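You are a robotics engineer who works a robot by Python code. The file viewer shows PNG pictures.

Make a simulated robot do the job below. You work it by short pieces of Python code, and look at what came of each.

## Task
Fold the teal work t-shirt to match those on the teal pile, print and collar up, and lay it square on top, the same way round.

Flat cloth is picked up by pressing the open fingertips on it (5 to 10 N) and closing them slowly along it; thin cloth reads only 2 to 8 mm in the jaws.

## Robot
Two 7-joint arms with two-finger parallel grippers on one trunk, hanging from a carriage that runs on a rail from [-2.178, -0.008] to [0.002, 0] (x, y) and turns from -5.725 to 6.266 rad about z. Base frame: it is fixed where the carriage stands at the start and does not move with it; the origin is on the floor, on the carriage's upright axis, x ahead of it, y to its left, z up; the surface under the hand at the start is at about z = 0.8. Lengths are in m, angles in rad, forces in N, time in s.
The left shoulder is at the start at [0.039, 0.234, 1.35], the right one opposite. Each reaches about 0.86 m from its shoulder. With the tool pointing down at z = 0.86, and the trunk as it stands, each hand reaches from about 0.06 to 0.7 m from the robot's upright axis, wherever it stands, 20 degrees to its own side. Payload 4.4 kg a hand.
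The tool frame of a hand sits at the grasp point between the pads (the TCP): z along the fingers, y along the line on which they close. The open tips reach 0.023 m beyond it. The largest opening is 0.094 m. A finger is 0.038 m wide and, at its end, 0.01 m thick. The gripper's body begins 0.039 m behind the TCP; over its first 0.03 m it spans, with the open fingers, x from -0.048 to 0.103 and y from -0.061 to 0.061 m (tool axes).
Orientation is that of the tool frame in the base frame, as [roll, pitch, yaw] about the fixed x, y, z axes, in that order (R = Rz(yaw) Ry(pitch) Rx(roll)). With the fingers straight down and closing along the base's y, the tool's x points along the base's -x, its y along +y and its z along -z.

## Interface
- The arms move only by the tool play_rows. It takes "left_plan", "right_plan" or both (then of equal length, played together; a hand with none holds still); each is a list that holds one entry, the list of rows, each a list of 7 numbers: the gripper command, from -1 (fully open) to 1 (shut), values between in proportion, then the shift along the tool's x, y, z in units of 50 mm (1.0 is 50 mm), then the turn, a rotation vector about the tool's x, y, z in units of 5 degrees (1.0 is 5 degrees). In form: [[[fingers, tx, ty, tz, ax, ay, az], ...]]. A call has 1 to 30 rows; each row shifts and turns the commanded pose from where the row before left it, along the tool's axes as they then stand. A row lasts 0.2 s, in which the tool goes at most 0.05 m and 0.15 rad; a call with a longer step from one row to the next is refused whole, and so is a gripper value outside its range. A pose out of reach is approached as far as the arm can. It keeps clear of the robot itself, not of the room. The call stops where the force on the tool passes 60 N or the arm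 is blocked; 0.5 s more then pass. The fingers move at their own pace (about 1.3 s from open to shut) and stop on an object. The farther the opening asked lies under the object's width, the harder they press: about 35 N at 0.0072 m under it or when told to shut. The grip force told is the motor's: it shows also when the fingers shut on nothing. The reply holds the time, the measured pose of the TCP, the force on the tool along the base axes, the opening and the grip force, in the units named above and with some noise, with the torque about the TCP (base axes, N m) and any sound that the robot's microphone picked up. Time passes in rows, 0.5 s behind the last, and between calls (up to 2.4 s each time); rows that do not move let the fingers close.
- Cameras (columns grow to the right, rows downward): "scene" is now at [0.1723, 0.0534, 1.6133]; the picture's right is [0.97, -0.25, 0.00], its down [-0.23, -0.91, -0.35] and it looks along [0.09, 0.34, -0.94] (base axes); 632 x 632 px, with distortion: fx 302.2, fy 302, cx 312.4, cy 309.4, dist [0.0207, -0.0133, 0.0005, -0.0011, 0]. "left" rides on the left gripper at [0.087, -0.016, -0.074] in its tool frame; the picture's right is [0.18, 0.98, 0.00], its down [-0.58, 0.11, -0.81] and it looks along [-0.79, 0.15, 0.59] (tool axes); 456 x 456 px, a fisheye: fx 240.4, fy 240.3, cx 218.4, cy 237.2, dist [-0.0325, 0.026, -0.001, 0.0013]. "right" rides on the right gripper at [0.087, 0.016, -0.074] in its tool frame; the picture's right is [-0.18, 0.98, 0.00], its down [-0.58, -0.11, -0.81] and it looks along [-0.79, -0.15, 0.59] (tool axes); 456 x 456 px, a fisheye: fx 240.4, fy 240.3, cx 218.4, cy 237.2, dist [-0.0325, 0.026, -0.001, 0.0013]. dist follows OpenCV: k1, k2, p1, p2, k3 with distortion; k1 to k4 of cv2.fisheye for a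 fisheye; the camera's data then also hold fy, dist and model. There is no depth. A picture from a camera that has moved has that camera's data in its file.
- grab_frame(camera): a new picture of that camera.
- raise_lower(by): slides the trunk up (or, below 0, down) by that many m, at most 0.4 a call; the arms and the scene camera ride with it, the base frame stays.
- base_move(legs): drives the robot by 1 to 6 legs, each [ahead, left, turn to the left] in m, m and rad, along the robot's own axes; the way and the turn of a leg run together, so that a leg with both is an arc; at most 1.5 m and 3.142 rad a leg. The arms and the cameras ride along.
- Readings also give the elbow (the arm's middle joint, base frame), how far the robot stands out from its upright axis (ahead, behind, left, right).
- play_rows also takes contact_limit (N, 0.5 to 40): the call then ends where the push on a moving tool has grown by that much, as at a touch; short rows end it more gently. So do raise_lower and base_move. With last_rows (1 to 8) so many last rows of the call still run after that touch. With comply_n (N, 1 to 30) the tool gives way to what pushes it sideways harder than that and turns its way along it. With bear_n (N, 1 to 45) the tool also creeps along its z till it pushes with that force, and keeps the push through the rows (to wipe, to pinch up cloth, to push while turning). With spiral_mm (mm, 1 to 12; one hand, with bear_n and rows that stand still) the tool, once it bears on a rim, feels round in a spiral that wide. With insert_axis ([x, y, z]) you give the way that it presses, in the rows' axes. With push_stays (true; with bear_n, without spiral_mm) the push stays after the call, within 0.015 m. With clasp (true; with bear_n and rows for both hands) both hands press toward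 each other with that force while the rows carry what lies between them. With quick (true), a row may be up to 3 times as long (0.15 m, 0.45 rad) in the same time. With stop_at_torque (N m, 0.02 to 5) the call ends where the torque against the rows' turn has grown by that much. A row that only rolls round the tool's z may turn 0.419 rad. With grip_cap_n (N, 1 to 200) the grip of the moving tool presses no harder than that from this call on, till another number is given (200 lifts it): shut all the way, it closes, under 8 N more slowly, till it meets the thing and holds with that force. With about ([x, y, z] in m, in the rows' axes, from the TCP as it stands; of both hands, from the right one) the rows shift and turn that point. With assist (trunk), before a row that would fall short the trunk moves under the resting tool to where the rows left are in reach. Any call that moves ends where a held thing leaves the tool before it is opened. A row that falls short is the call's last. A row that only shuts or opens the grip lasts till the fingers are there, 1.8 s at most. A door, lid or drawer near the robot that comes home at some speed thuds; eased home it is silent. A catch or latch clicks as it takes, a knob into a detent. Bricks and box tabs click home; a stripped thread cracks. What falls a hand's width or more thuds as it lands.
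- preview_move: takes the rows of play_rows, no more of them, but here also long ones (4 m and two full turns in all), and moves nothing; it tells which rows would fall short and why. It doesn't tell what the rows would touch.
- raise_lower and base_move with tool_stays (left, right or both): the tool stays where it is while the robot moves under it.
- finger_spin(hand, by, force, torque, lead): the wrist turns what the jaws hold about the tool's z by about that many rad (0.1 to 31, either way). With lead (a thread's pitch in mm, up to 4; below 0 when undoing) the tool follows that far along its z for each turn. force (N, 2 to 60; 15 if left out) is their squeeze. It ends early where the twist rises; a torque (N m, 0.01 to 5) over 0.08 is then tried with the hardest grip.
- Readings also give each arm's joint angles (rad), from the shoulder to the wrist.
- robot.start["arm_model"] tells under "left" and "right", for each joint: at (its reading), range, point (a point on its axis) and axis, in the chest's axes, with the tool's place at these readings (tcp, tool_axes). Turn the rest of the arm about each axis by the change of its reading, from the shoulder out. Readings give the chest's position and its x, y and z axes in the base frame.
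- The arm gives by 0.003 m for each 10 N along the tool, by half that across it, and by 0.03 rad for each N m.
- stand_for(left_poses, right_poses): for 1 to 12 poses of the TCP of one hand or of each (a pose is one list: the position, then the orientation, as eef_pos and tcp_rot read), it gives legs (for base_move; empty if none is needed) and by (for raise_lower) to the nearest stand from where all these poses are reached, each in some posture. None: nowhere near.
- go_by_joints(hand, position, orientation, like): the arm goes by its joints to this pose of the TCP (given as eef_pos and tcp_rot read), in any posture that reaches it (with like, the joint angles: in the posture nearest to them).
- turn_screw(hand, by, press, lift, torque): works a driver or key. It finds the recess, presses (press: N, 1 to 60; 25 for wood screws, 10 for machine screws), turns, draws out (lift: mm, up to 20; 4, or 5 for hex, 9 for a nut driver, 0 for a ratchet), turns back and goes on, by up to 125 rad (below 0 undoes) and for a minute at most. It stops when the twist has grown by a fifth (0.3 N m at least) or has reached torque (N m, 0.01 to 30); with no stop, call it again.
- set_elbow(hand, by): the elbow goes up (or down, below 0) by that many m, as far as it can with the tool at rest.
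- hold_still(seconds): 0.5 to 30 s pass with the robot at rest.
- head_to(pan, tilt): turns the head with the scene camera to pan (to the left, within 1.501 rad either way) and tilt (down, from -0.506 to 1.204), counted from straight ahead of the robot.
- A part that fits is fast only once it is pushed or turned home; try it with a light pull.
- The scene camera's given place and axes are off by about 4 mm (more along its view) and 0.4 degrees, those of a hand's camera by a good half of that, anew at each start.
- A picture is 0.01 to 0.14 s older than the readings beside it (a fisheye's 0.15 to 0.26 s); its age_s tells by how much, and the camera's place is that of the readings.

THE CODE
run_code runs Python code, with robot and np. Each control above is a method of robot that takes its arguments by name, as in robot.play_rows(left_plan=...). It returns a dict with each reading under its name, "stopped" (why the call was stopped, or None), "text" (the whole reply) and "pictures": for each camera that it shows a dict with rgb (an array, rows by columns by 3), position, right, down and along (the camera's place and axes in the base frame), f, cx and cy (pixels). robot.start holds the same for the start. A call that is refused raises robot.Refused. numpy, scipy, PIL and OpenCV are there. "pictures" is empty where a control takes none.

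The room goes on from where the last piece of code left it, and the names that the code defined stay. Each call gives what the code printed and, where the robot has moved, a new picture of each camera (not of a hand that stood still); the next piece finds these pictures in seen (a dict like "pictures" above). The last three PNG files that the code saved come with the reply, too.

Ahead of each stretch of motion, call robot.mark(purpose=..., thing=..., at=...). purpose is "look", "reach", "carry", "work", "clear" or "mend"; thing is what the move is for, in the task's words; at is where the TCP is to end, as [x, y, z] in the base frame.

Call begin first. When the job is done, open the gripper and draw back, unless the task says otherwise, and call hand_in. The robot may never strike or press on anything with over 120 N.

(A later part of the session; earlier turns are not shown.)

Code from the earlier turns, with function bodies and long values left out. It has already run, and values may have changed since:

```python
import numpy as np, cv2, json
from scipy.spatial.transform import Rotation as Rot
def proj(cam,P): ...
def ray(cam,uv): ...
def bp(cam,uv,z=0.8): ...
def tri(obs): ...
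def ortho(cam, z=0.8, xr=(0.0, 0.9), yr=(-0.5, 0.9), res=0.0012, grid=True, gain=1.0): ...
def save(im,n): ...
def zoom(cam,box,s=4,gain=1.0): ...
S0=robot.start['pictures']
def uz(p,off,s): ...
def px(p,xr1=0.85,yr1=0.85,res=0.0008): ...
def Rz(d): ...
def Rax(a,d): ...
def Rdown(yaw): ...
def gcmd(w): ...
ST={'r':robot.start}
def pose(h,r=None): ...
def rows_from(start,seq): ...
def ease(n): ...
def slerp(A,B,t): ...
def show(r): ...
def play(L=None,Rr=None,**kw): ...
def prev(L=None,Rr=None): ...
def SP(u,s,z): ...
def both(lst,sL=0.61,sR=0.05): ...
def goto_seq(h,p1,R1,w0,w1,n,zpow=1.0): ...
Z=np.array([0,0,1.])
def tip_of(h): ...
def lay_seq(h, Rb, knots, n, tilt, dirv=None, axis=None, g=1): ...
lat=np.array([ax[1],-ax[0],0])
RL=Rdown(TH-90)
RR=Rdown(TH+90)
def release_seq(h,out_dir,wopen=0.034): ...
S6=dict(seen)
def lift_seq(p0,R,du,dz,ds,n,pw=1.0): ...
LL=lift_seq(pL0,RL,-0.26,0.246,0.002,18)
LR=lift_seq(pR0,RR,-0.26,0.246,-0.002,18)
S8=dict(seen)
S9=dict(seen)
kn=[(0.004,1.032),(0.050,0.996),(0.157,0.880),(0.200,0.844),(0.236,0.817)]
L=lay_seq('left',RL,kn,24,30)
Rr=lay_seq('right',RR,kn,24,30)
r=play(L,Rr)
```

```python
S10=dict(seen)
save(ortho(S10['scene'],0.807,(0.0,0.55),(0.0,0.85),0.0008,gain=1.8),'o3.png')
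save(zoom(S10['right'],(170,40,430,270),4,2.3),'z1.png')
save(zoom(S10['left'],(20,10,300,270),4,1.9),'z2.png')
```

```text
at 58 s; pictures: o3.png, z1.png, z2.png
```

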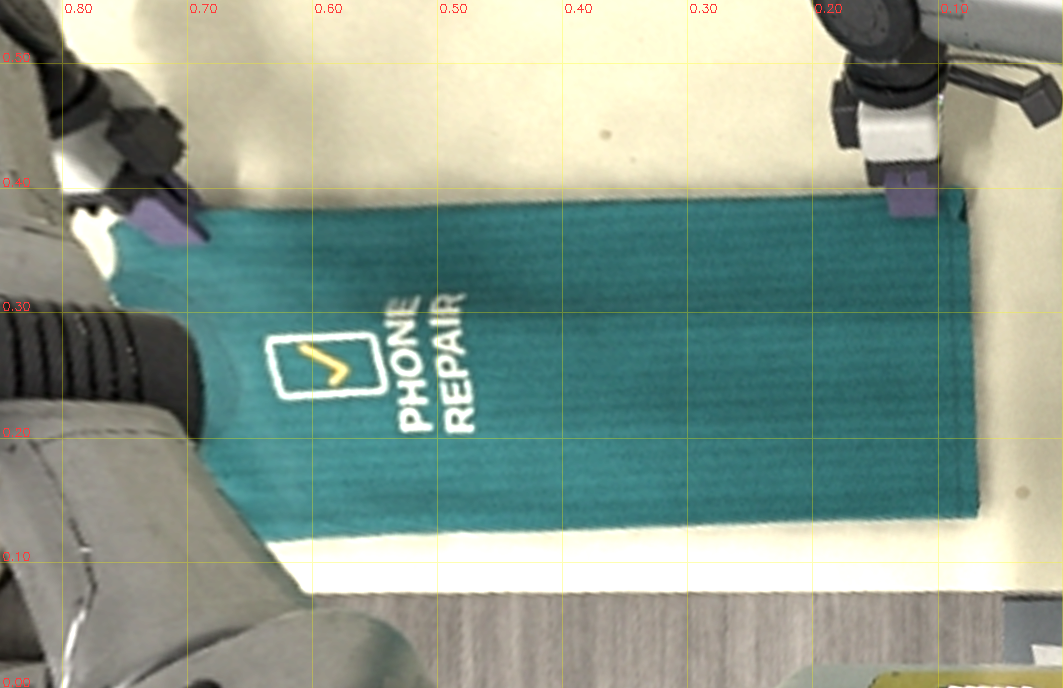

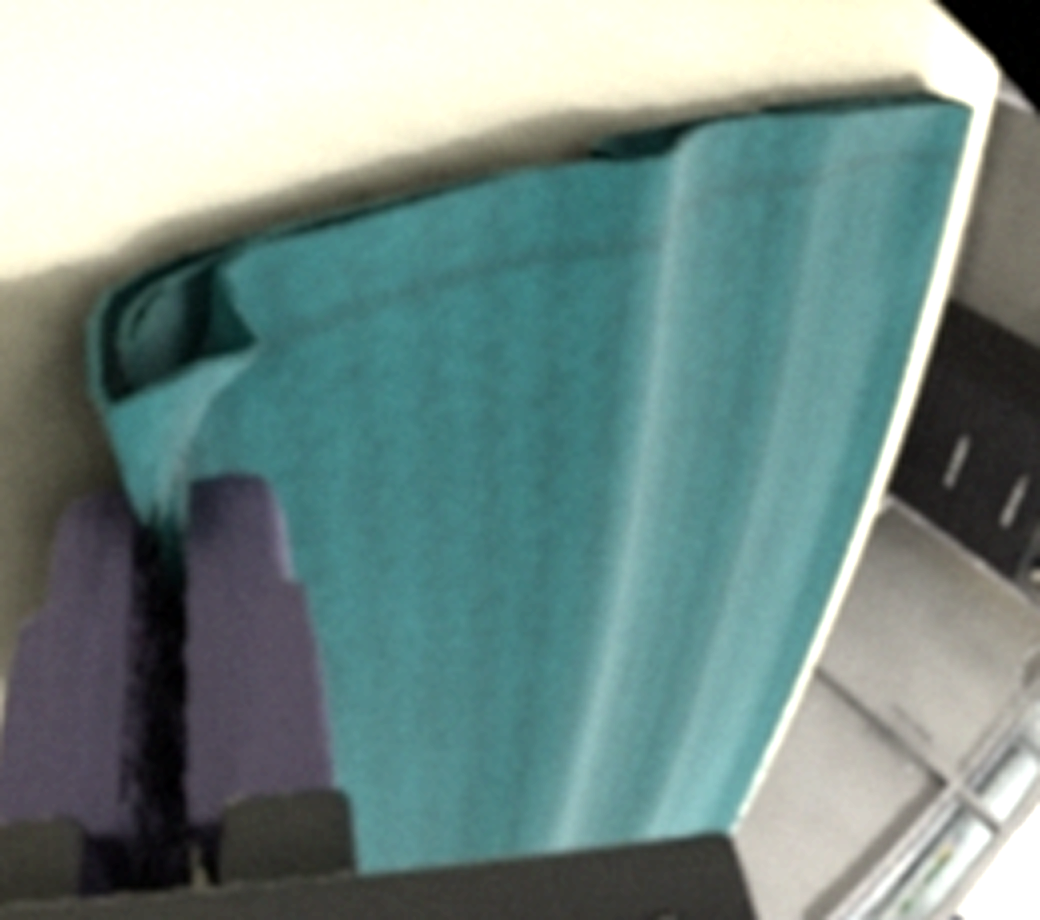

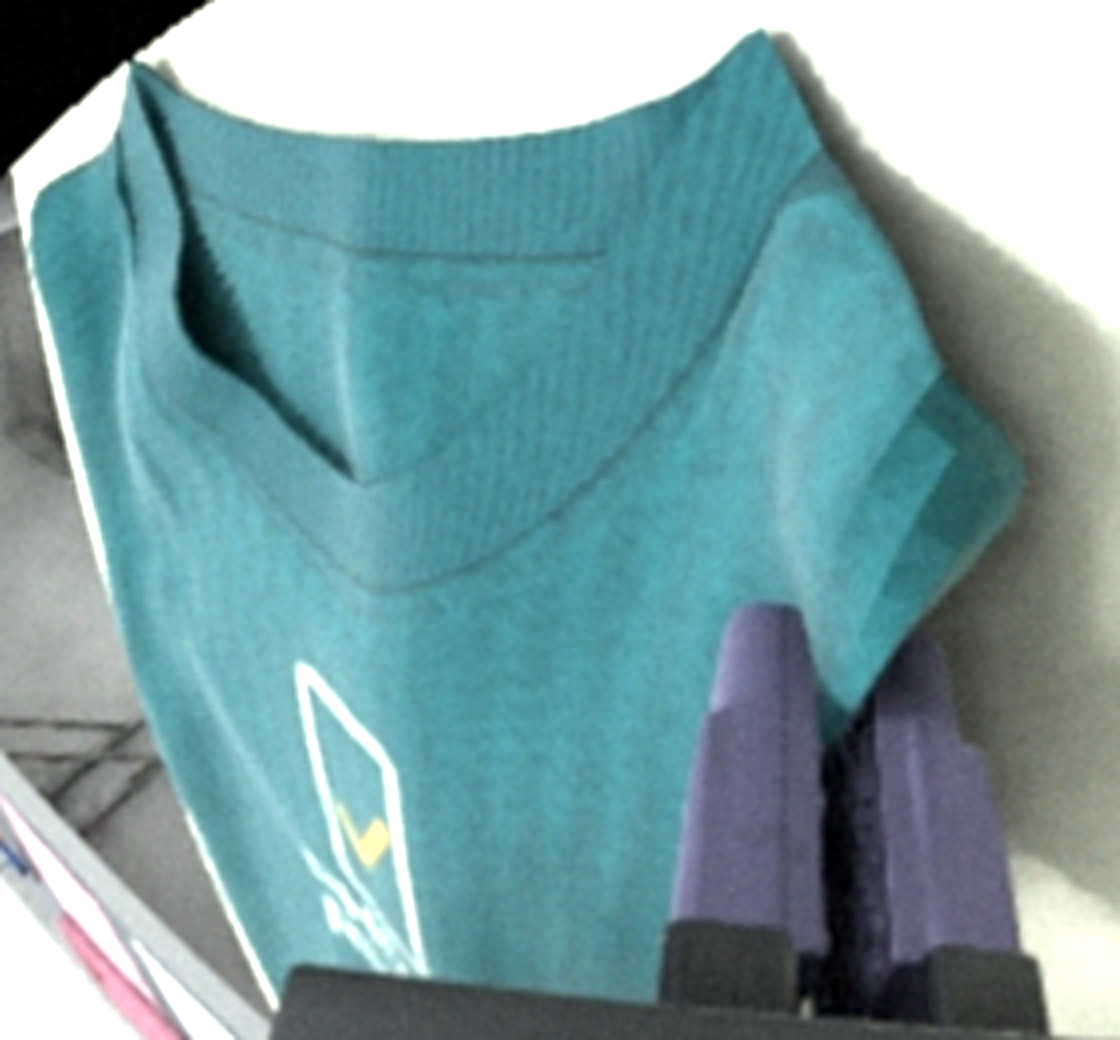

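```python
def avg_frame(cam,n=6):
    fs=[robot.grab_frame(camera=cam) for _ in range(n)]
    cs=[f['pictures'][cam] if 'pictures' in f else f for f in fs]
    c=dict(cs[-1]);c['rgb']=np.mean([x['rgb'].astype(float) for x in cs],0).astype(np.uint8);return c
A10={k:avg_frame(k) for k in ('scene','left','right')}
save(zoom(A10['scene'],(235,160,365,300),8,2.0),'z1.png')
save(zoom(S6['scene'],(235,160,365,300),8,2.0),'z2.png')
save(zoom(A10['left'],(50,140,170,270),8,1.9),'z3.png')
```

```text
at 58 s; pictures: z1.png, z2.png, z3.png
```

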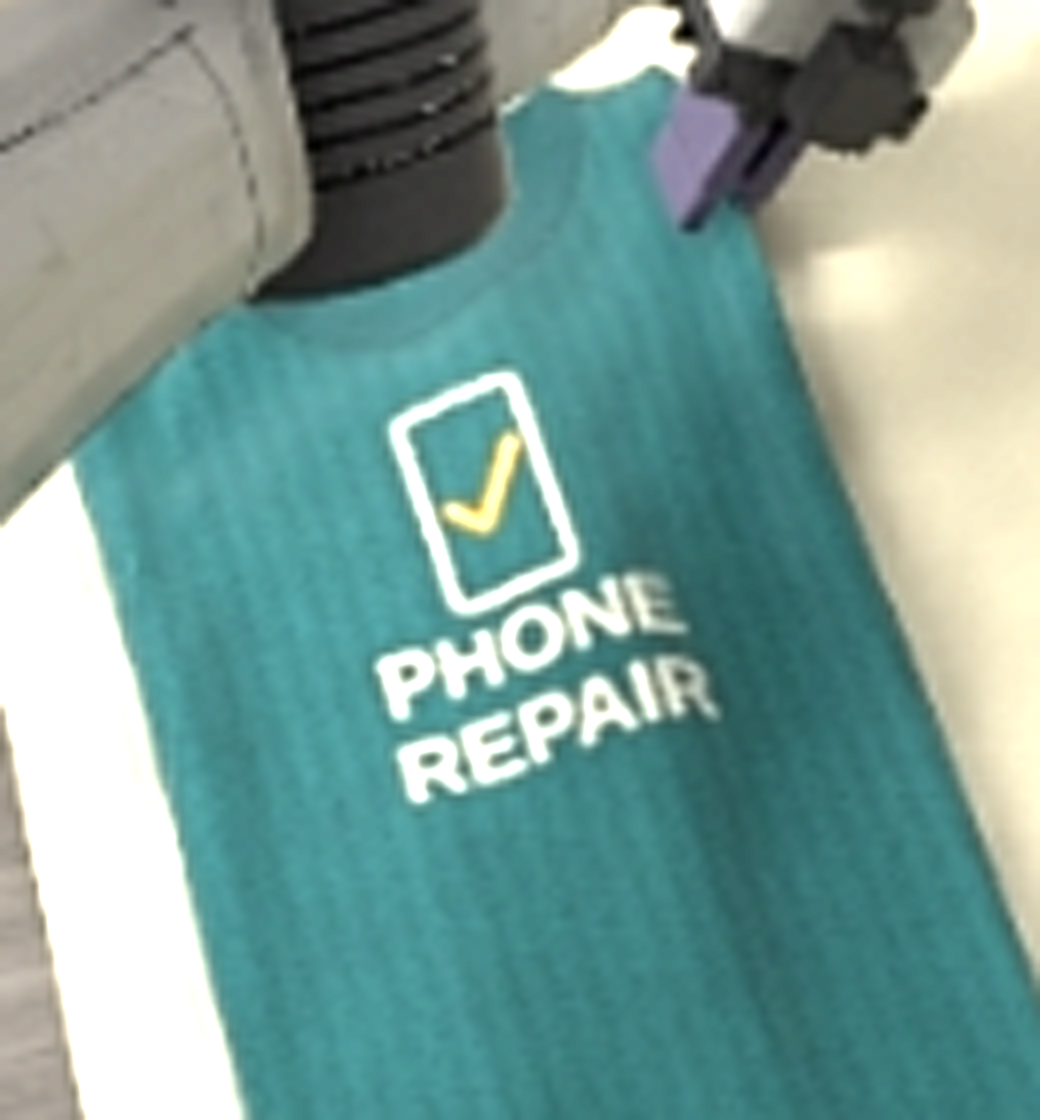

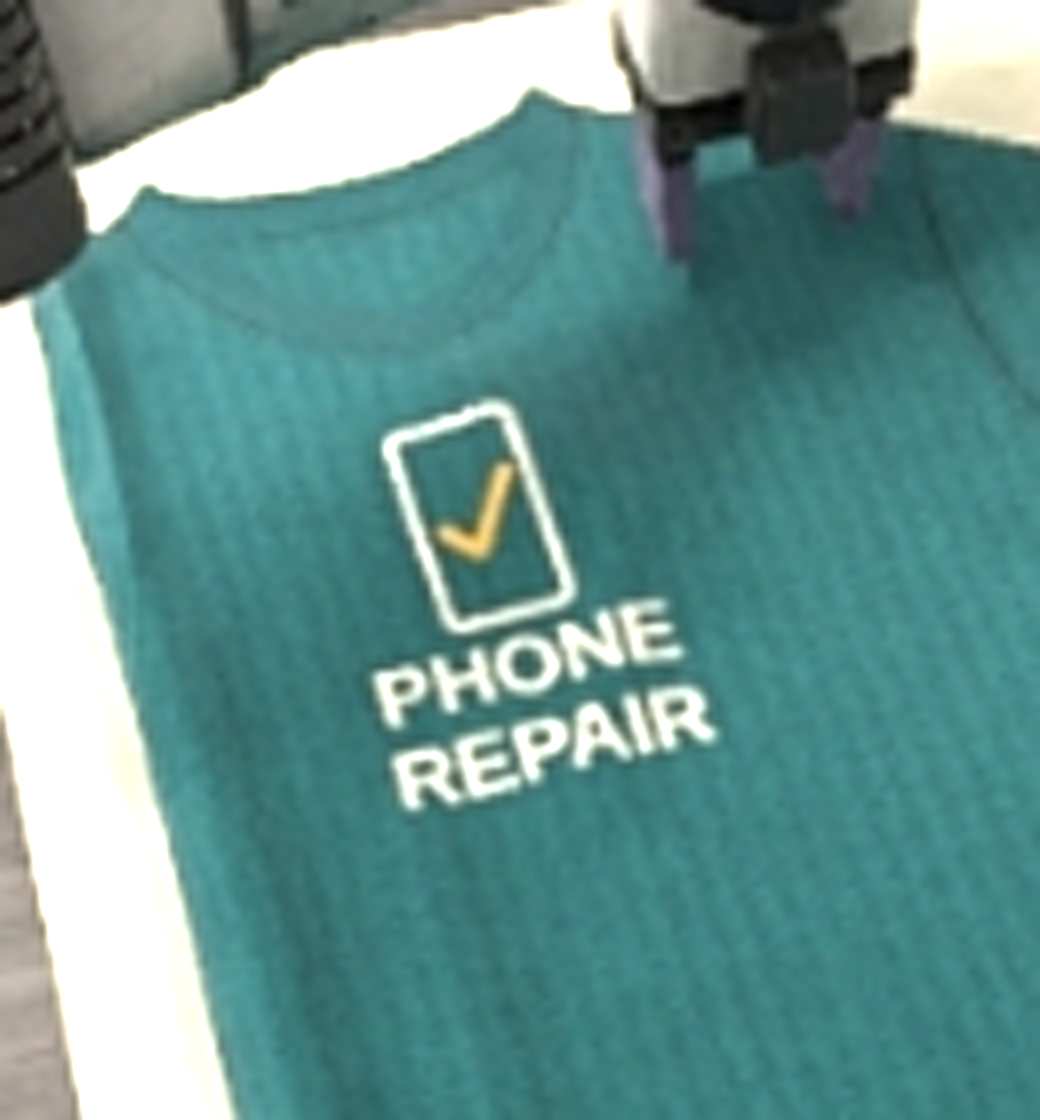

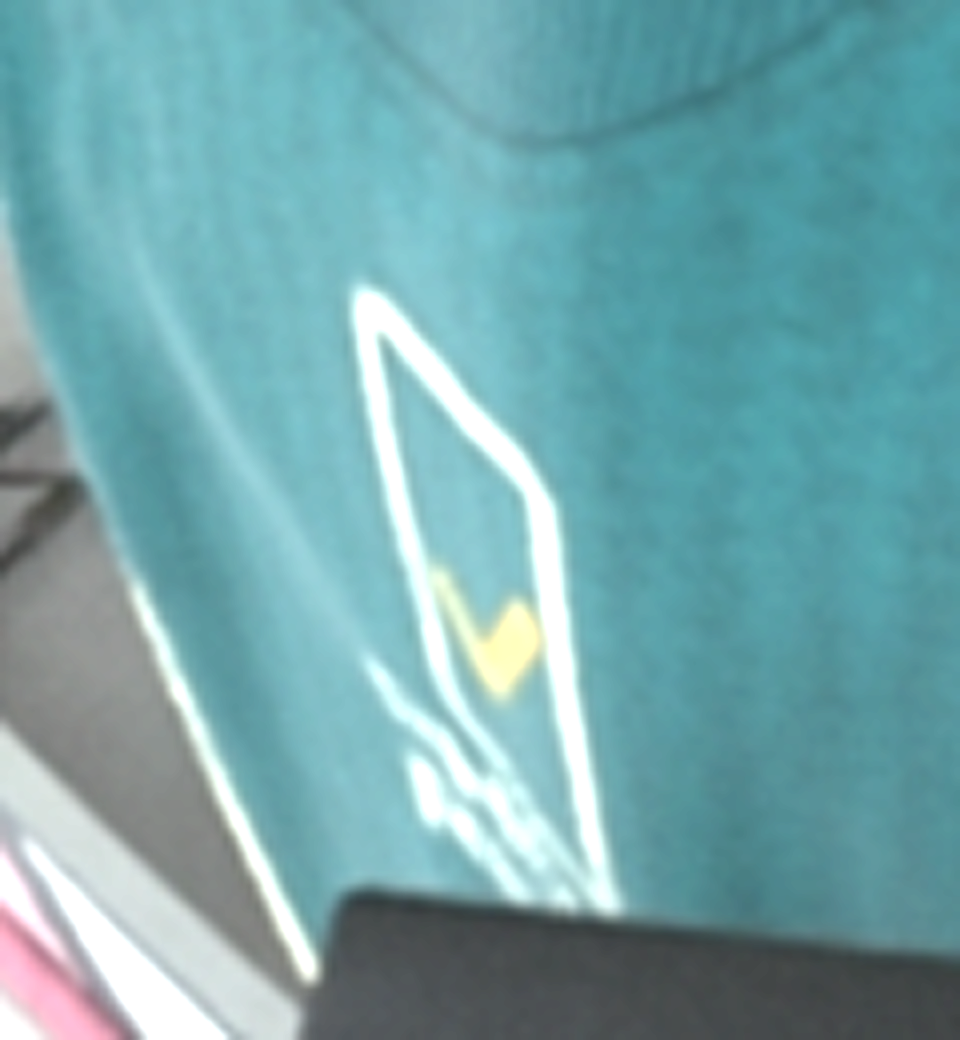

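```python
for n,a,b in [('TL',(395,424),(365,297)),('TR',(509,375),(540,500)),('tick',(484,526),(503,682)),('BL',(462,610),(445,690)),('P',(378,662),(372,660)),('R',(398,752),(415,758))]:
    print(n,tri([(A10['scene'],uz(a,(235,160),8)),(A10['left'],uz(b,(50,140),8))]))
save(zoom(S6['left'],(10,200,130,320),8,1.9),'z3.png')
for n,a,b in [('TL',(388,441),(29,224)),('TR',(503,404),(64,230))]:
    print(n,tri([(S6['scene'],uz(a,(235,160),8)),(S6['left'],b)]))
```

```text
TL (array([0.2337, 0.6233, 0.8094]), [array([-0., -0.]), array([-0., -0.])])
TR (array([0.2775, 0.6255, 0.8198]), [array([0.1, 0.1]), array([-0.4, -0.3])])
tick (array([0.2552, 0.5685, 0.8144]), [array([0.4, 0.1]), array([-0.8, -0.6])])
BL (array([0.2368, 0.5423, 0.8096]), [array([-1. , -0.4]), array([1.8, 1.3])])
P (array([0.2074, 0.5274, 0.8077]), [array([0.5, 0.2]), array([-0.9, -0.6])])
R (array([0.2063, 0.4932, 0.8038]), [array([0.4, 0.1]), array([-0.7, -0.5])])
TL (array([0.2318, 0.6191, 0.8045]), [array([0.6, 0.2]), array([-1.7, -0.3])])
TR (array([0.2746, 0.6231, 0.8077]), [array([0.2, 0. ]), array([-0.5, -0.1])])
at 58 s; pictures: z3.png
```

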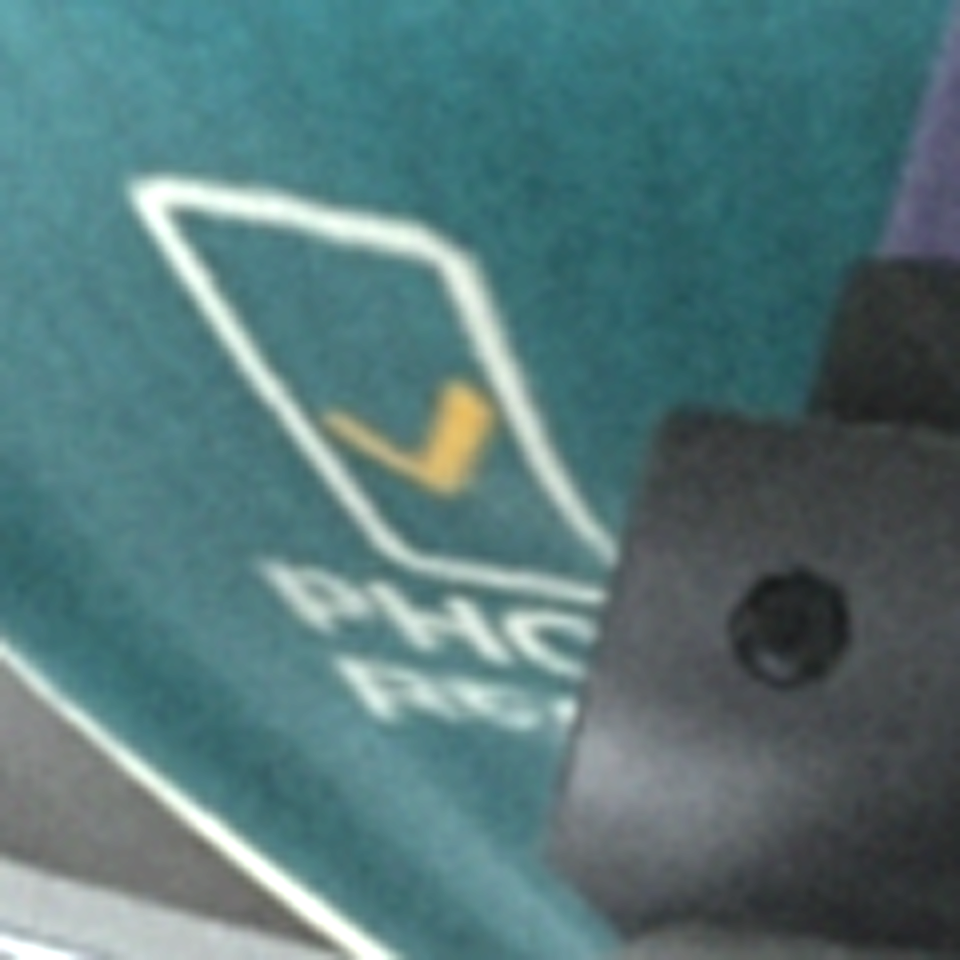

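```python
L=release_seq('left',lat);Rr=release_seq('right',lat)
print(prev(L,Rr)['text'])
```

```text
every row is in reach
at 58 s; pictures: scene
```

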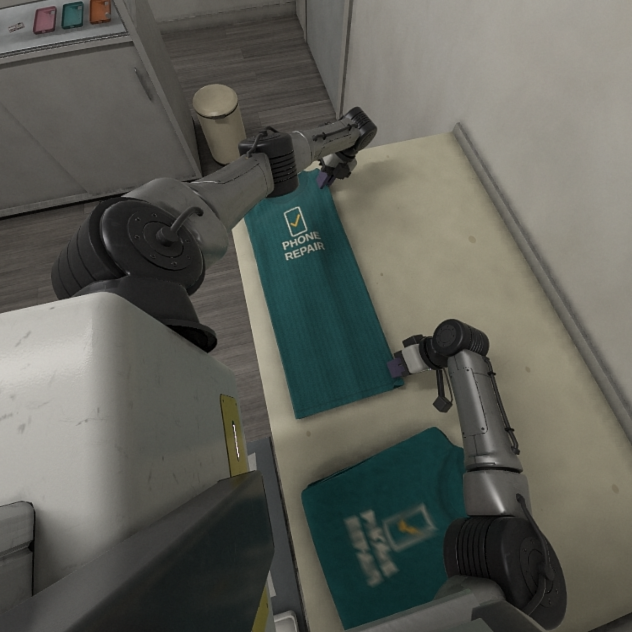

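```python
robot.mark(purpose='clear',thing='teal work t-shirt, far fold',at=[float(v) for v in L[-1][0]])
r=play(L,Rr);show(r)
```

```text
stopped None
clock 61.1
left_eef_pos [0.4067, 0.696, 0.8901]
left_tcp_rot [-2.618, -0.002, 1.616]
left_ft_force [-0.6, -1.5, -0.9]
left_grip_width 0.0458
left_gripper_force 0.0
left_joint angles [0.777, 0.906, -0.559, 0.567, 0.81, -1.824, -2.053]
left_elbow [0.229, 0.519, 1.115]
right_eef_pos [0.4294, 0.1216, 0.89]
right_tcp_rot [2.613, 0.002, -1.531]
right_ft_force [-2.3, 0.7, 0.2]
right_grip_width 0.0458
right_gripper_force 0.1
right_joint angles [1.133, -0.119, -1.63, 1.031, 1.676, -1.574, -0.461]
right_elbow [0.371, -0.159, 1.113]
robot x, y, heading [-0.0015, -0.0054, -0.004]
chest position [-0.0014, 0.0, 1.2705]
at 61 s; pictures: scene, right, left
```

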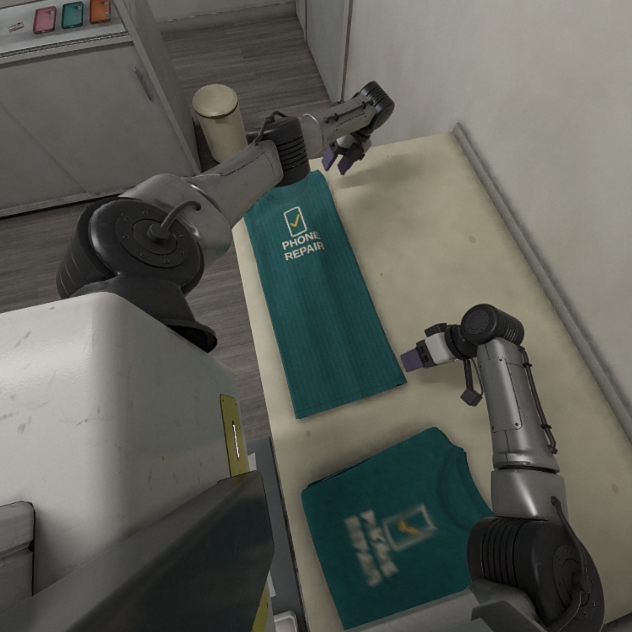

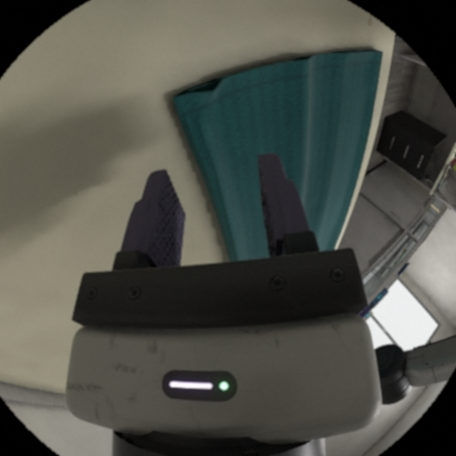

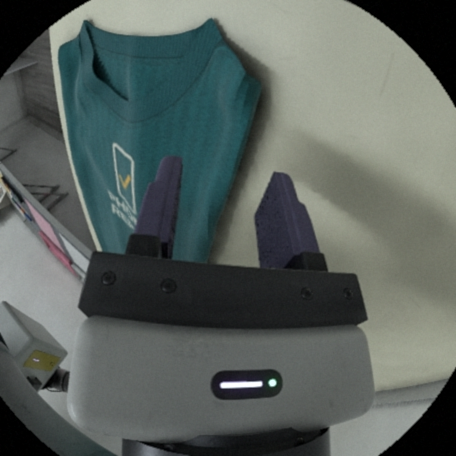

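```python
A11={k:avg_frame(k) for k in ('scene','left','right')}
save(ortho(A11['scene'],0.807,(0.0,0.55),(0.0,0.85),0.0008,gain=1.8),'o3.png')
save(zoom(A11['left'],(40,10,300,270),4,1.9),'z2.png')
robot.mark(purpose='look',thing='teal pile and the wall beside it',at=[float(v) for v in pose('left')[0]])
r=robot.head_to(pan=-1.2,tilt=0.95);ST['r']=r
H1=avg_frame('scene');save(zoom(H1,(0,0,632,632),2,1.4),'z1.png')
```

```text
at 64 s; pictures: scene, o3.png, z2.png, z1.png
```

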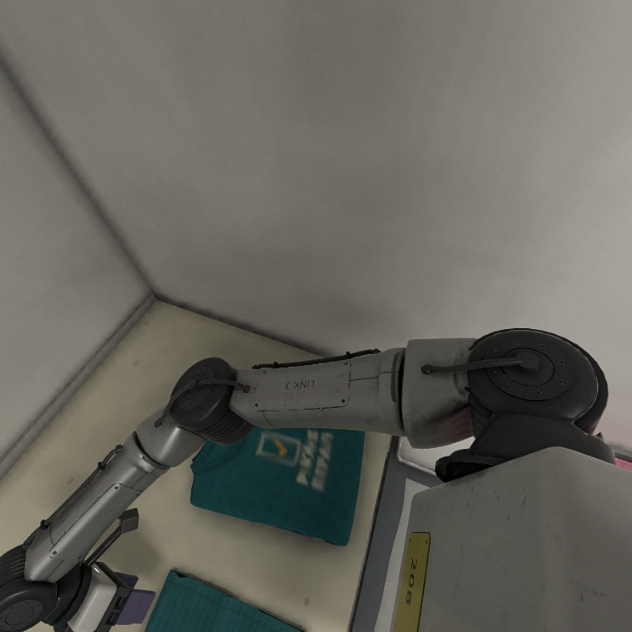

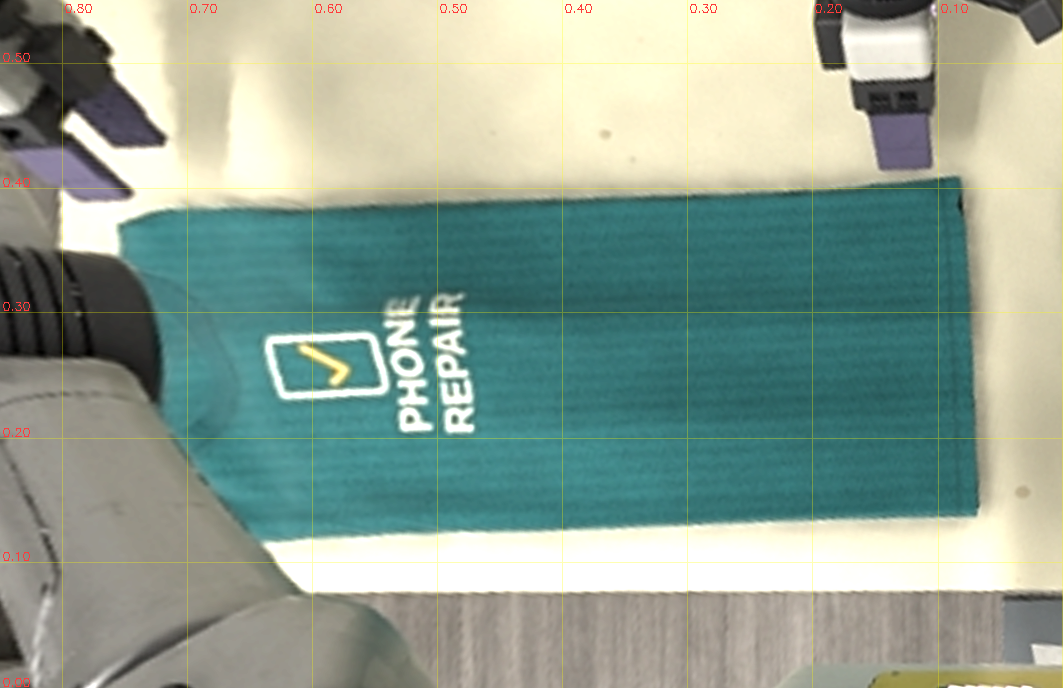

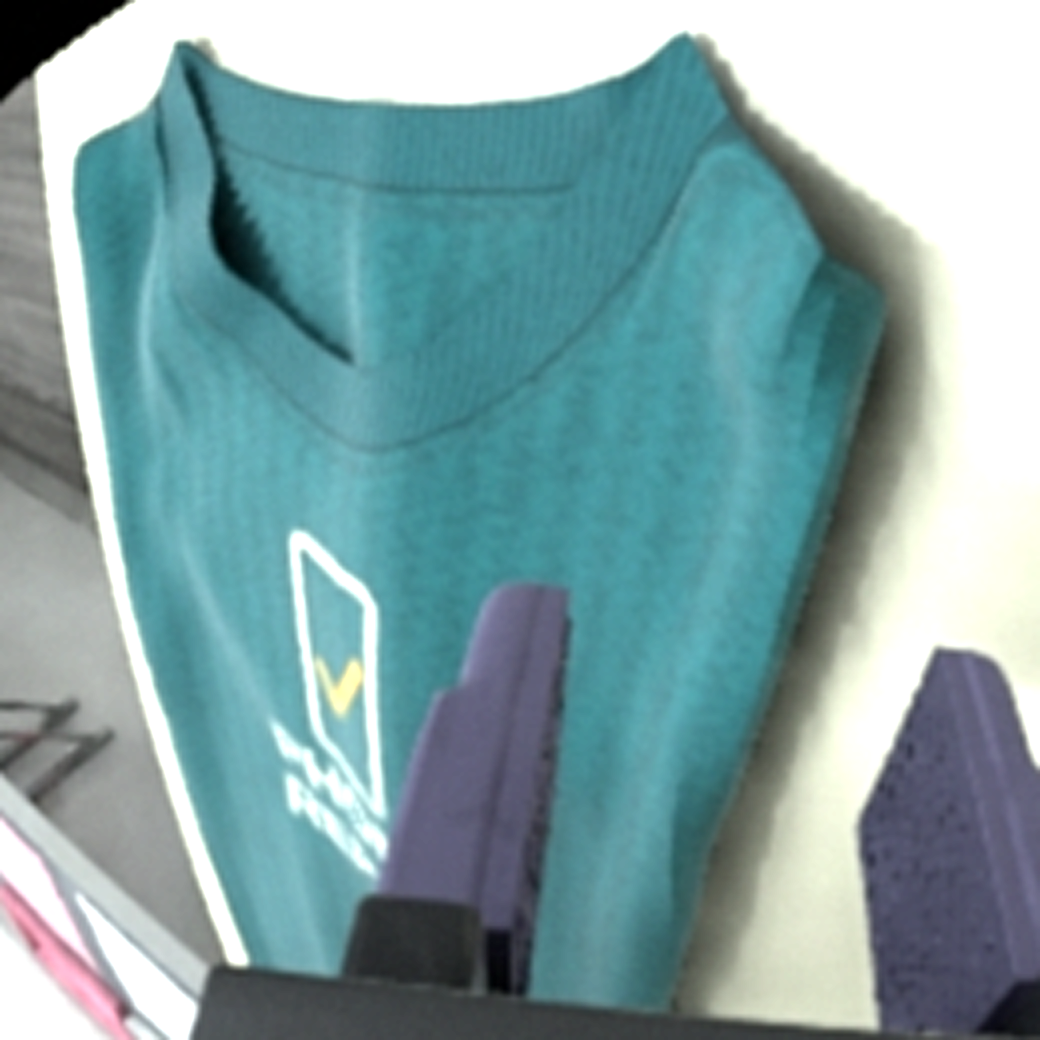

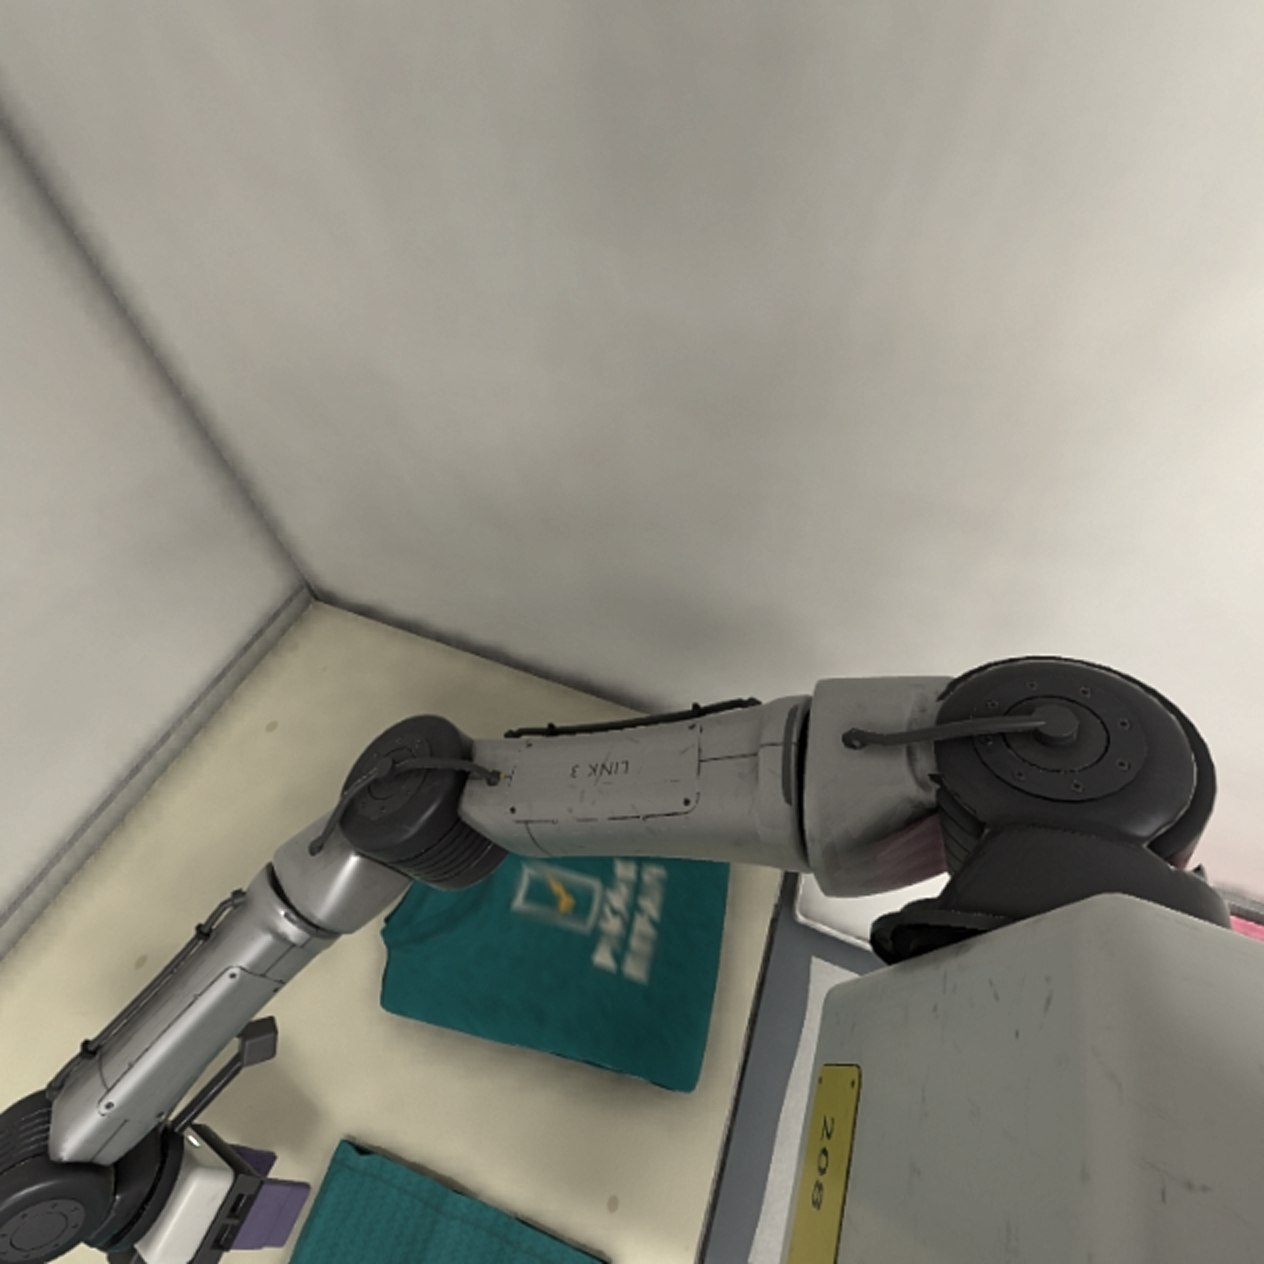

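```python
print('wall foot',bp(H1,[uz(p,(0,0),2) for p in [(316,601),(450,648),(560,686),(650,718)]],0.80))
save(ortho(H1,0.83,(0.05,0.55),(-0.47,0.08),0.0005,gain=1.7),'o1.png')
print('pile corner',tri([(H1,uz((690,1090),(0,0),2)),(S0['scene'],uz((90,348),(280,400),4))]))
print('pile tick',tri([(H1,uz((566,905),(0,0),2)),(S0['scene'],uz((445,462),(280,400),4))]))
AM=robot.start['arm_model']
def fk(h,q):
    m=AM[h];T=np.eye(4);pts=[];axs=[]
    for i in range(7):
        a=np.array(m['axis'][i]);a=a/np.linalg.norm(a);p=np.array(m['point'][i])
        pts.append(T[:3,:3]@p+T[:3,3]);axs.append(T[:3,:3]@a)
        Ri=Rot.from_rotvec(a*(q[i]-m['at'][i])).as_matrix();Ti=np.eye(4);Ti[:3,:3]=Ri;Ti[:3,3]=p-Ri@p;T=T@Ti
    return T[:3,:3]@np.array(m['tcp'])+T[:3,3],T[:3,:3]@np.array(m['tool_axes']).T,np.array(pts),np.array(axs)
def ik_step(h,q,p,R,Wt=np.ones(7),it=30):
    q=np.array(q,float);rg=np.array(AM[h]['range'])
    for _ in range(it):
        pp,RR_,pts,axs=fk(h,q)
        e=np.r_[p-pp,0.3*Rot.from_matrix(R@RR_.T).as_rotvec()]
        if np.linalg.norm(e)<2e-4: break
        J=np.vstack([np.cross(axs,pp-pts).T,0.3*axs.T]);w=Wt.copy()
        for k in range(3):
            Jw=J*w;dq=w*(Jw.T@np.linalg.solve(Jw@Jw.T+1e-4*np.eye(6),e))
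            bad=((q+dq<rg[:,0]+0.02)&(dq<0))|((q+dq>rg[:,1]-0.02)&(dq>0))
            if not bad.any(): break
            w[bad]=0
        q=q+dq*min(1,0.2/np.abs(dq).max())
    return q,np.linalg.norm(e)
def track(h,q,poses,chest,n=10,Wt=np.ones(7)):
    # poses: list of (p,R) in base; chest=(pos,heading deg)
    C=Rz(chest[1]);c=np.array(chest[0]);out=[]
    p0,R0_,_,_=fk(h,q)
    for p,R in poses:
        p1=C.T@(p-c);R1=C.T@R
        for t in np.arange(1,n+1)/n: q,e=ik_step(h,q,p0+(p1-p0)*t,slerp(R0_,R1,t),Wt)
        p0,R0_=p1,R1;out.append((q.copy(),C@fk(h,q)[2][3]+c,e))
    return out
def PR(p,rpy): return np.array(p),Rot.from_euler('xyz',rpy).as_matrix()
ch=([-0.0014,0,1.35],0)
for h,obs in [('right',[([0.3026,0.1196,0.838],[-3.138,0.002,-1.522],[0.873,-0.037,-1.855,1.466,0.873,-1.309,0.084]),([0.4534,0.1257,1.0817],[-3.142,-0.005,-1.52],[1.264,-0.021,-1.503,1.48,1.257,-1.62,-0.138]),([0.149,0.1134,0.8366],[-2.622,0.004,-1.527],[0.684,-0.166,-2.206,1.71,0.22,-1.721,0.648])]),('left',[([0.276,0.6849,0.8375],[3.142,0.003,1.62],[-0.248,1.096,-0.14,1.171,1.26,-1.04,-1.864]),([0.4272,0.694,1.0818],[-3.135,0.005,1.611],[0.415,1.222,-0.255,1.206,1.211,-1.628,-1.789]),([0.1245,0.68,0.8349],[2.62,-0.002,1.618],[-0.836,0.653,0.621,1.388,1.499,-0.719,-2.51])])]:
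    o=track(h,AM[h]['at'],[PR(a,b) for a,b,c in obs],ch,20)
    for (q,el,e),(a,b,c) in zip(o,obs): print(h,q.round(2),np.array(c).round(2),el)
```

```text
wall foot [[ 0.8392 -0.4263  0.8   ]
 [ 0.6014 -0.4256  0.8   ]
 [ 0.4236 -0.4262  0.8   ]
 [ 0.2881 -0.4255  0.8   ]]
pile corner (array([ 0.1213, -0.0655,  0.8798]), [array([1. , 0.3]), array([ 0.8, -0.3])])
pile tick (array([ 0.2844, -0.16  ,  0.8824]), [array([0.3, 0.1]), array([ 0.3, -0.1])])
right [ 0.88 -0.04 -1.86  1.47  0.88 -1.3   0.09] [ 0.87 -0.04 -1.86  1.47  0.87 -1.31  0.08] [ 0.32   -0.19    1.1049]
right [ 1.29 -0.02 -1.53  1.48  1.28 -1.6  -0.13] [ 1.26 -0.02 -1.5   1.48  1.26 -1.62 -0.14] [ 0.3977 -0.1958  1.2462]
right [ 0.74 -0.21 -2.27  1.71  0.29 -1.7   0.73] [ 0.68 -0.17 -2.21  1.71  0.22 -1.72  0.65] [ 0.2682 -0.1323  1.0706]
left [-0.25  1.09 -0.14  1.17  1.26 -1.04 -1.86] [-0.25  1.1  -0.14  1.17  1.26 -1.04 -1.86] [0.0257 0.5652 1.1722]
left [ 0.41  1.22 -0.25  1.21  1.21 -1.63 -1.79] [ 0.42  1.22 -0.26  1.21  1.21 -1.63 -1.79] [0.1207 0.5835 1.2379]
left [-0.83  0.65  0.62  1.39  1.5  -0.72 -2.51] [-0.84  0.65  0.62  1.39  1.5  -0.72 -2.51] [-0.1568  0.4757  1.1384]
at 64 s; pictures: o1.png
```

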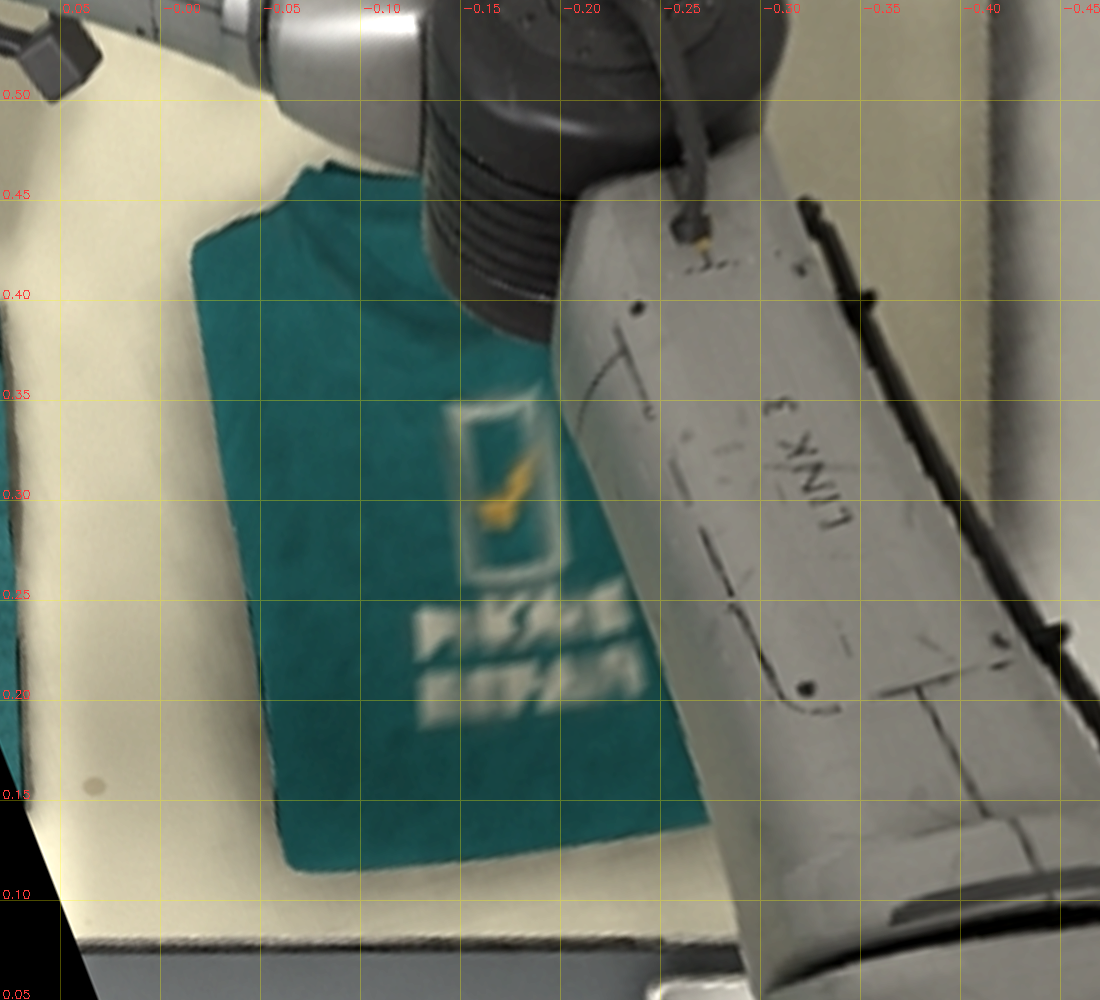

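```python
TH=2.3
ax=np.array([-np.sin(np.radians(TH)),np.cos(np.radians(TH)),0]);lat=np.array([ax[1],-ax[0],0])
Mc=np.array([0.259,0.408,0.]);HS=0.0975
RP=Rdown(TH)
PH=7.7
pa=np.array([np.cos(np.radians(PH)),np.sin(np.radians(PH)),0]);pl=np.array([-pa[1],pa[0],0])
F0=np.array([0.127,-0.199,0])   # middle of the pile's fold edge
RQ=Rdown(PH-90)
def laypose(sg,a,ztip,tilt):
    R=Rax(pl,-tilt)@RQ
    return F0+pa*a+pl*sg*HS+Z*ztip-0.023*R[:,2],R
print(laypose(1,0.02,0.85,30)[1][:,2])
def sim(h,hl,b,zc,verbose=True):
    res={}
    for hand,sg in (('left',1),('right',-1)):
        q=ST['r'][hand+'_joint angles'];P=Mc-lat*sg*HS
        c0=([-0.0014,0,1.27],0)
        if hand=='left':
            o=track(hand,q,[(P+Z*0.87,RP)],c0,20);q=o[-1][0];log=list(o)
            for hh in np.linspace(0,h,6)[1:]:
                o=track(hand,q,[(P+Z*0.87,RP)],([-0.0014,0,1.27],hh),4);q=o[-1][0]
            log+=o
        else:
            o=track(hand,q,[(Rz(-h)@P+Z*0.87,Rz(-h)@RP)],c0,20);q=o[-1][0];log=list(o)
        c1=([-0.0014,0,1.27],h)
        o=track(hand,q,[(P+Z*0.83,RP),(P+Z*(1.21-(zc-1.27)),RP)],c1,5);q=o[-1][0];log+=o
        c2=([-0.0014-b,0,zc],hl)
        o=track(hand,q,[laypose(sg,0.40,1.18,0),laypose(sg,0.3,1.09,9),laypose(sg,0.2,1.0,18),laypose(sg,0.1,0.91,27),laypose(sg,0.025,0.853,30)],c2,12);log+=o
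        res[hand]=log
        if verbose:
            for q,el,e in log: print(hand[0],q.round(2),el.round(3),round(e,3))
    return res
sim(45,5,0.12,1.56)
for h in (45,55):
  for hl in (0,10,20):
    for b,zc in ((0,1.55),(0.08,1.55),(0.15,1.53)):
        rs=sim(h,hl,b,zc,False)
        print(h,hl,b,zc,'min elbow y',round(min(x[1][1] for x in rs['right'][-5:]),3),'err',round(max(x[2] for x in rs['left']),3),round(max(x[2] for x in rs['right']),3),'j4 L',[round(x[0][3],2) for x in rs['left'][-5::2]],'j6R',round(min(x[0][5] for x in rs['right']),2))
```

```text
[ 0.4955  0.067  -0.866 ]
l [-0.82  0.61  0.36  2.39  0.68 -1.61  0.27] [-0.161  0.459  1.044] 0.0
l [ 0.27  0.42 -0.6   1.98  0.54 -1.94 -0.  ] [-0.151  0.375  0.941] 0.0
l [ 0.24  0.42 -0.62  1.9   0.5  -1.83 -0.03] [-0.159  0.367  0.937] 0.0
l [ 0.43  0.53 -0.72  2.08  0.74 -1.97  0.19] [-0.147  0.429  0.977] 0.0
l [ 1.23 -0.36 -1.45  0.3   1.24 -1.34 -0.84] [0.232 0.104 1.45 ] 0.001
l [ 1.05 -0.09 -1.64  1.04  0.96 -1.25 -0.27] [0.222 0.201 1.373] 0.0
l [ 0.87 -0.07 -1.83  1.2   0.61 -1.2   0.09] [0.181 0.203 1.315] 0.0
l [ 0.64 -0.15 -2.01  1.07  0.25 -1.17  0.38] [0.112 0.17  1.258] 0.0
l [ 0.45 -0.24 -2.11  0.84  0.08 -1.11  0.53] [0.047 0.133 1.231] 0.0
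r [ 1.2   0.07 -1.69  1.15  1.28 -1.3   1.89] [ 0.387 -0.231  1.129] 0.0
r [ 1.14  0.04 -1.71  1.05  1.25 -1.23  1.84] [0.421 0.113 1.109] 0.0
r [ 1.27  0.11 -1.66  1.26  1.31 -1.37  1.93] [0.453 0.108 1.155] 0.0
r [ 1.25  0.61 -1.56  1.11  1.41 -1.3   2.04] [ 0.262 -0.393  1.457] 0.0
r [ 1.06  0.83 -1.63  1.52  1.1  -1.01  2.37] [ 0.201 -0.462  1.423] 0.0
r [ 0.79  0.91 -1.67  1.67  0.57 -0.8   2.75] [ 0.14  -0.49   1.379] 0.0
r [ 0.22  0.87 -1.29  1.59 -0.05 -0.68  2.96] [ 0.029 -0.49   1.304] 0.0
r [-0.14  0.73 -0.95  1.44 -0.38 -0.52  2.98] [-0.064 -0.462  1.265] 0.0
45 0 0 1.55 min elbow y -0.526 err 0.0 0.0 j4 L [np.float64(1.38), np.float64(1.59), np.float64(1.04)] j6R -1.38
45 0 0.08 1.55 min elbow y -0.504 err 0.0 0.0 j4 L [np.float64(0.98), np.float64(1.42), np.float64(1.0)] j6R -1.38
45 0 0.15 1.53 min elbow y -0.495 err 0.0 0.0 j4 L [np.float64(0.24), np.float64(1.27), np.float64(1.02)] j6R -1.41
45 10 0 1.55 min elbow y -0.529 err 0.0 0.0 j4 L [np.float64(1.19), np.float64(1.5), np.float64(1.02)] j6R -1.38
45 10 0.08 1.55 min elbow y -0.506 err 0.0 0.0 j4 L [np.float64(0.64), np.float64(1.29), np.float64(0.94)] j6R -1.38
45 10 0.15 1.53 min elbow y -0.499 err 0.059 0.0 j4 L [np.float64(0.63), np.float64(1.11), np.float64(0.93)] j6R -1.41
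45 20 0 1.55 min elbow y -0.526 err 0.0 0.0 j4 L [np.float64(0.97), np.float64(1.41), np.float64(1.0)] j6R -1.38
45 20 0.08 1.55 min elbow y -0.508 err 0.054 0.0 j4 L [np.float64(0.87), np.float64(1.16), np.float64(0.88)] j6R -1.38
45 20 0.15 1.53 min elbow y -0.496 err 0.103 0.0 j4 L [np.float64(0.78), np.float64(0.93), np.float64(0.83)] j6R -1.41
55 0 0 1.55 min elbow y -0.526 err 0.0 0.0 j4 L [np.float64(1.38), np.float64(1.59), np.float64(1.04)] j6R -1.39
55 0 0.08 1.55 min elbow y -0.505 err 0.0 0.0 j4 L [np.float64(0.98), np.float64(1.42), np.float64(1.0)] j6R -1.39
55 0 0.15 1.53 min elbow y -0.495 err 0.0 0.0 j4 L [np.float64(0.24), np.float64(1.27), np.float64(1.02)] j6R -1.42
55 10 0 1.55 min elbow y -0.529 err 0.0 0.0 j4 L [np.float64(1.19), np.float64(1.5), np.float64(1.02)] j6R -1.39
55 10 0.08 1.55 min elbow y -0.507 err 0.0 0.0 j4 L [np.float64(0.65), np.float64(1.29), np.float64(0.94)] j6R -1.39
55 10 0.15 1.53 min elbow y -0.5 err 0.048 0.0 j4 L [np.float64(0.53), np.float64(1.11), np.float64(0.93)] j6R -1.42
55 20 0 1.55 min elbow y -0.526 err 0.0 0.0 j4 L [np.float64(0.97), np.float64(1.41), np.float64(1.0)] j6R -1.39
55 20 0.08 1.55 min elbow y -0.508 err 0.055 0.0 j4 L [np.float64(0.73), np.float64(1.16), np.float64(0.88)] j6R -1.39
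55 20 0.15 1.53 min elbow y -0.496 err 0.087 0.0 j4 L [np.float64(0.59), np.float64(0.93), np.float64(0.83)] j6R -1.42
at 64 s; pictures: none, as the robot has not moved
```

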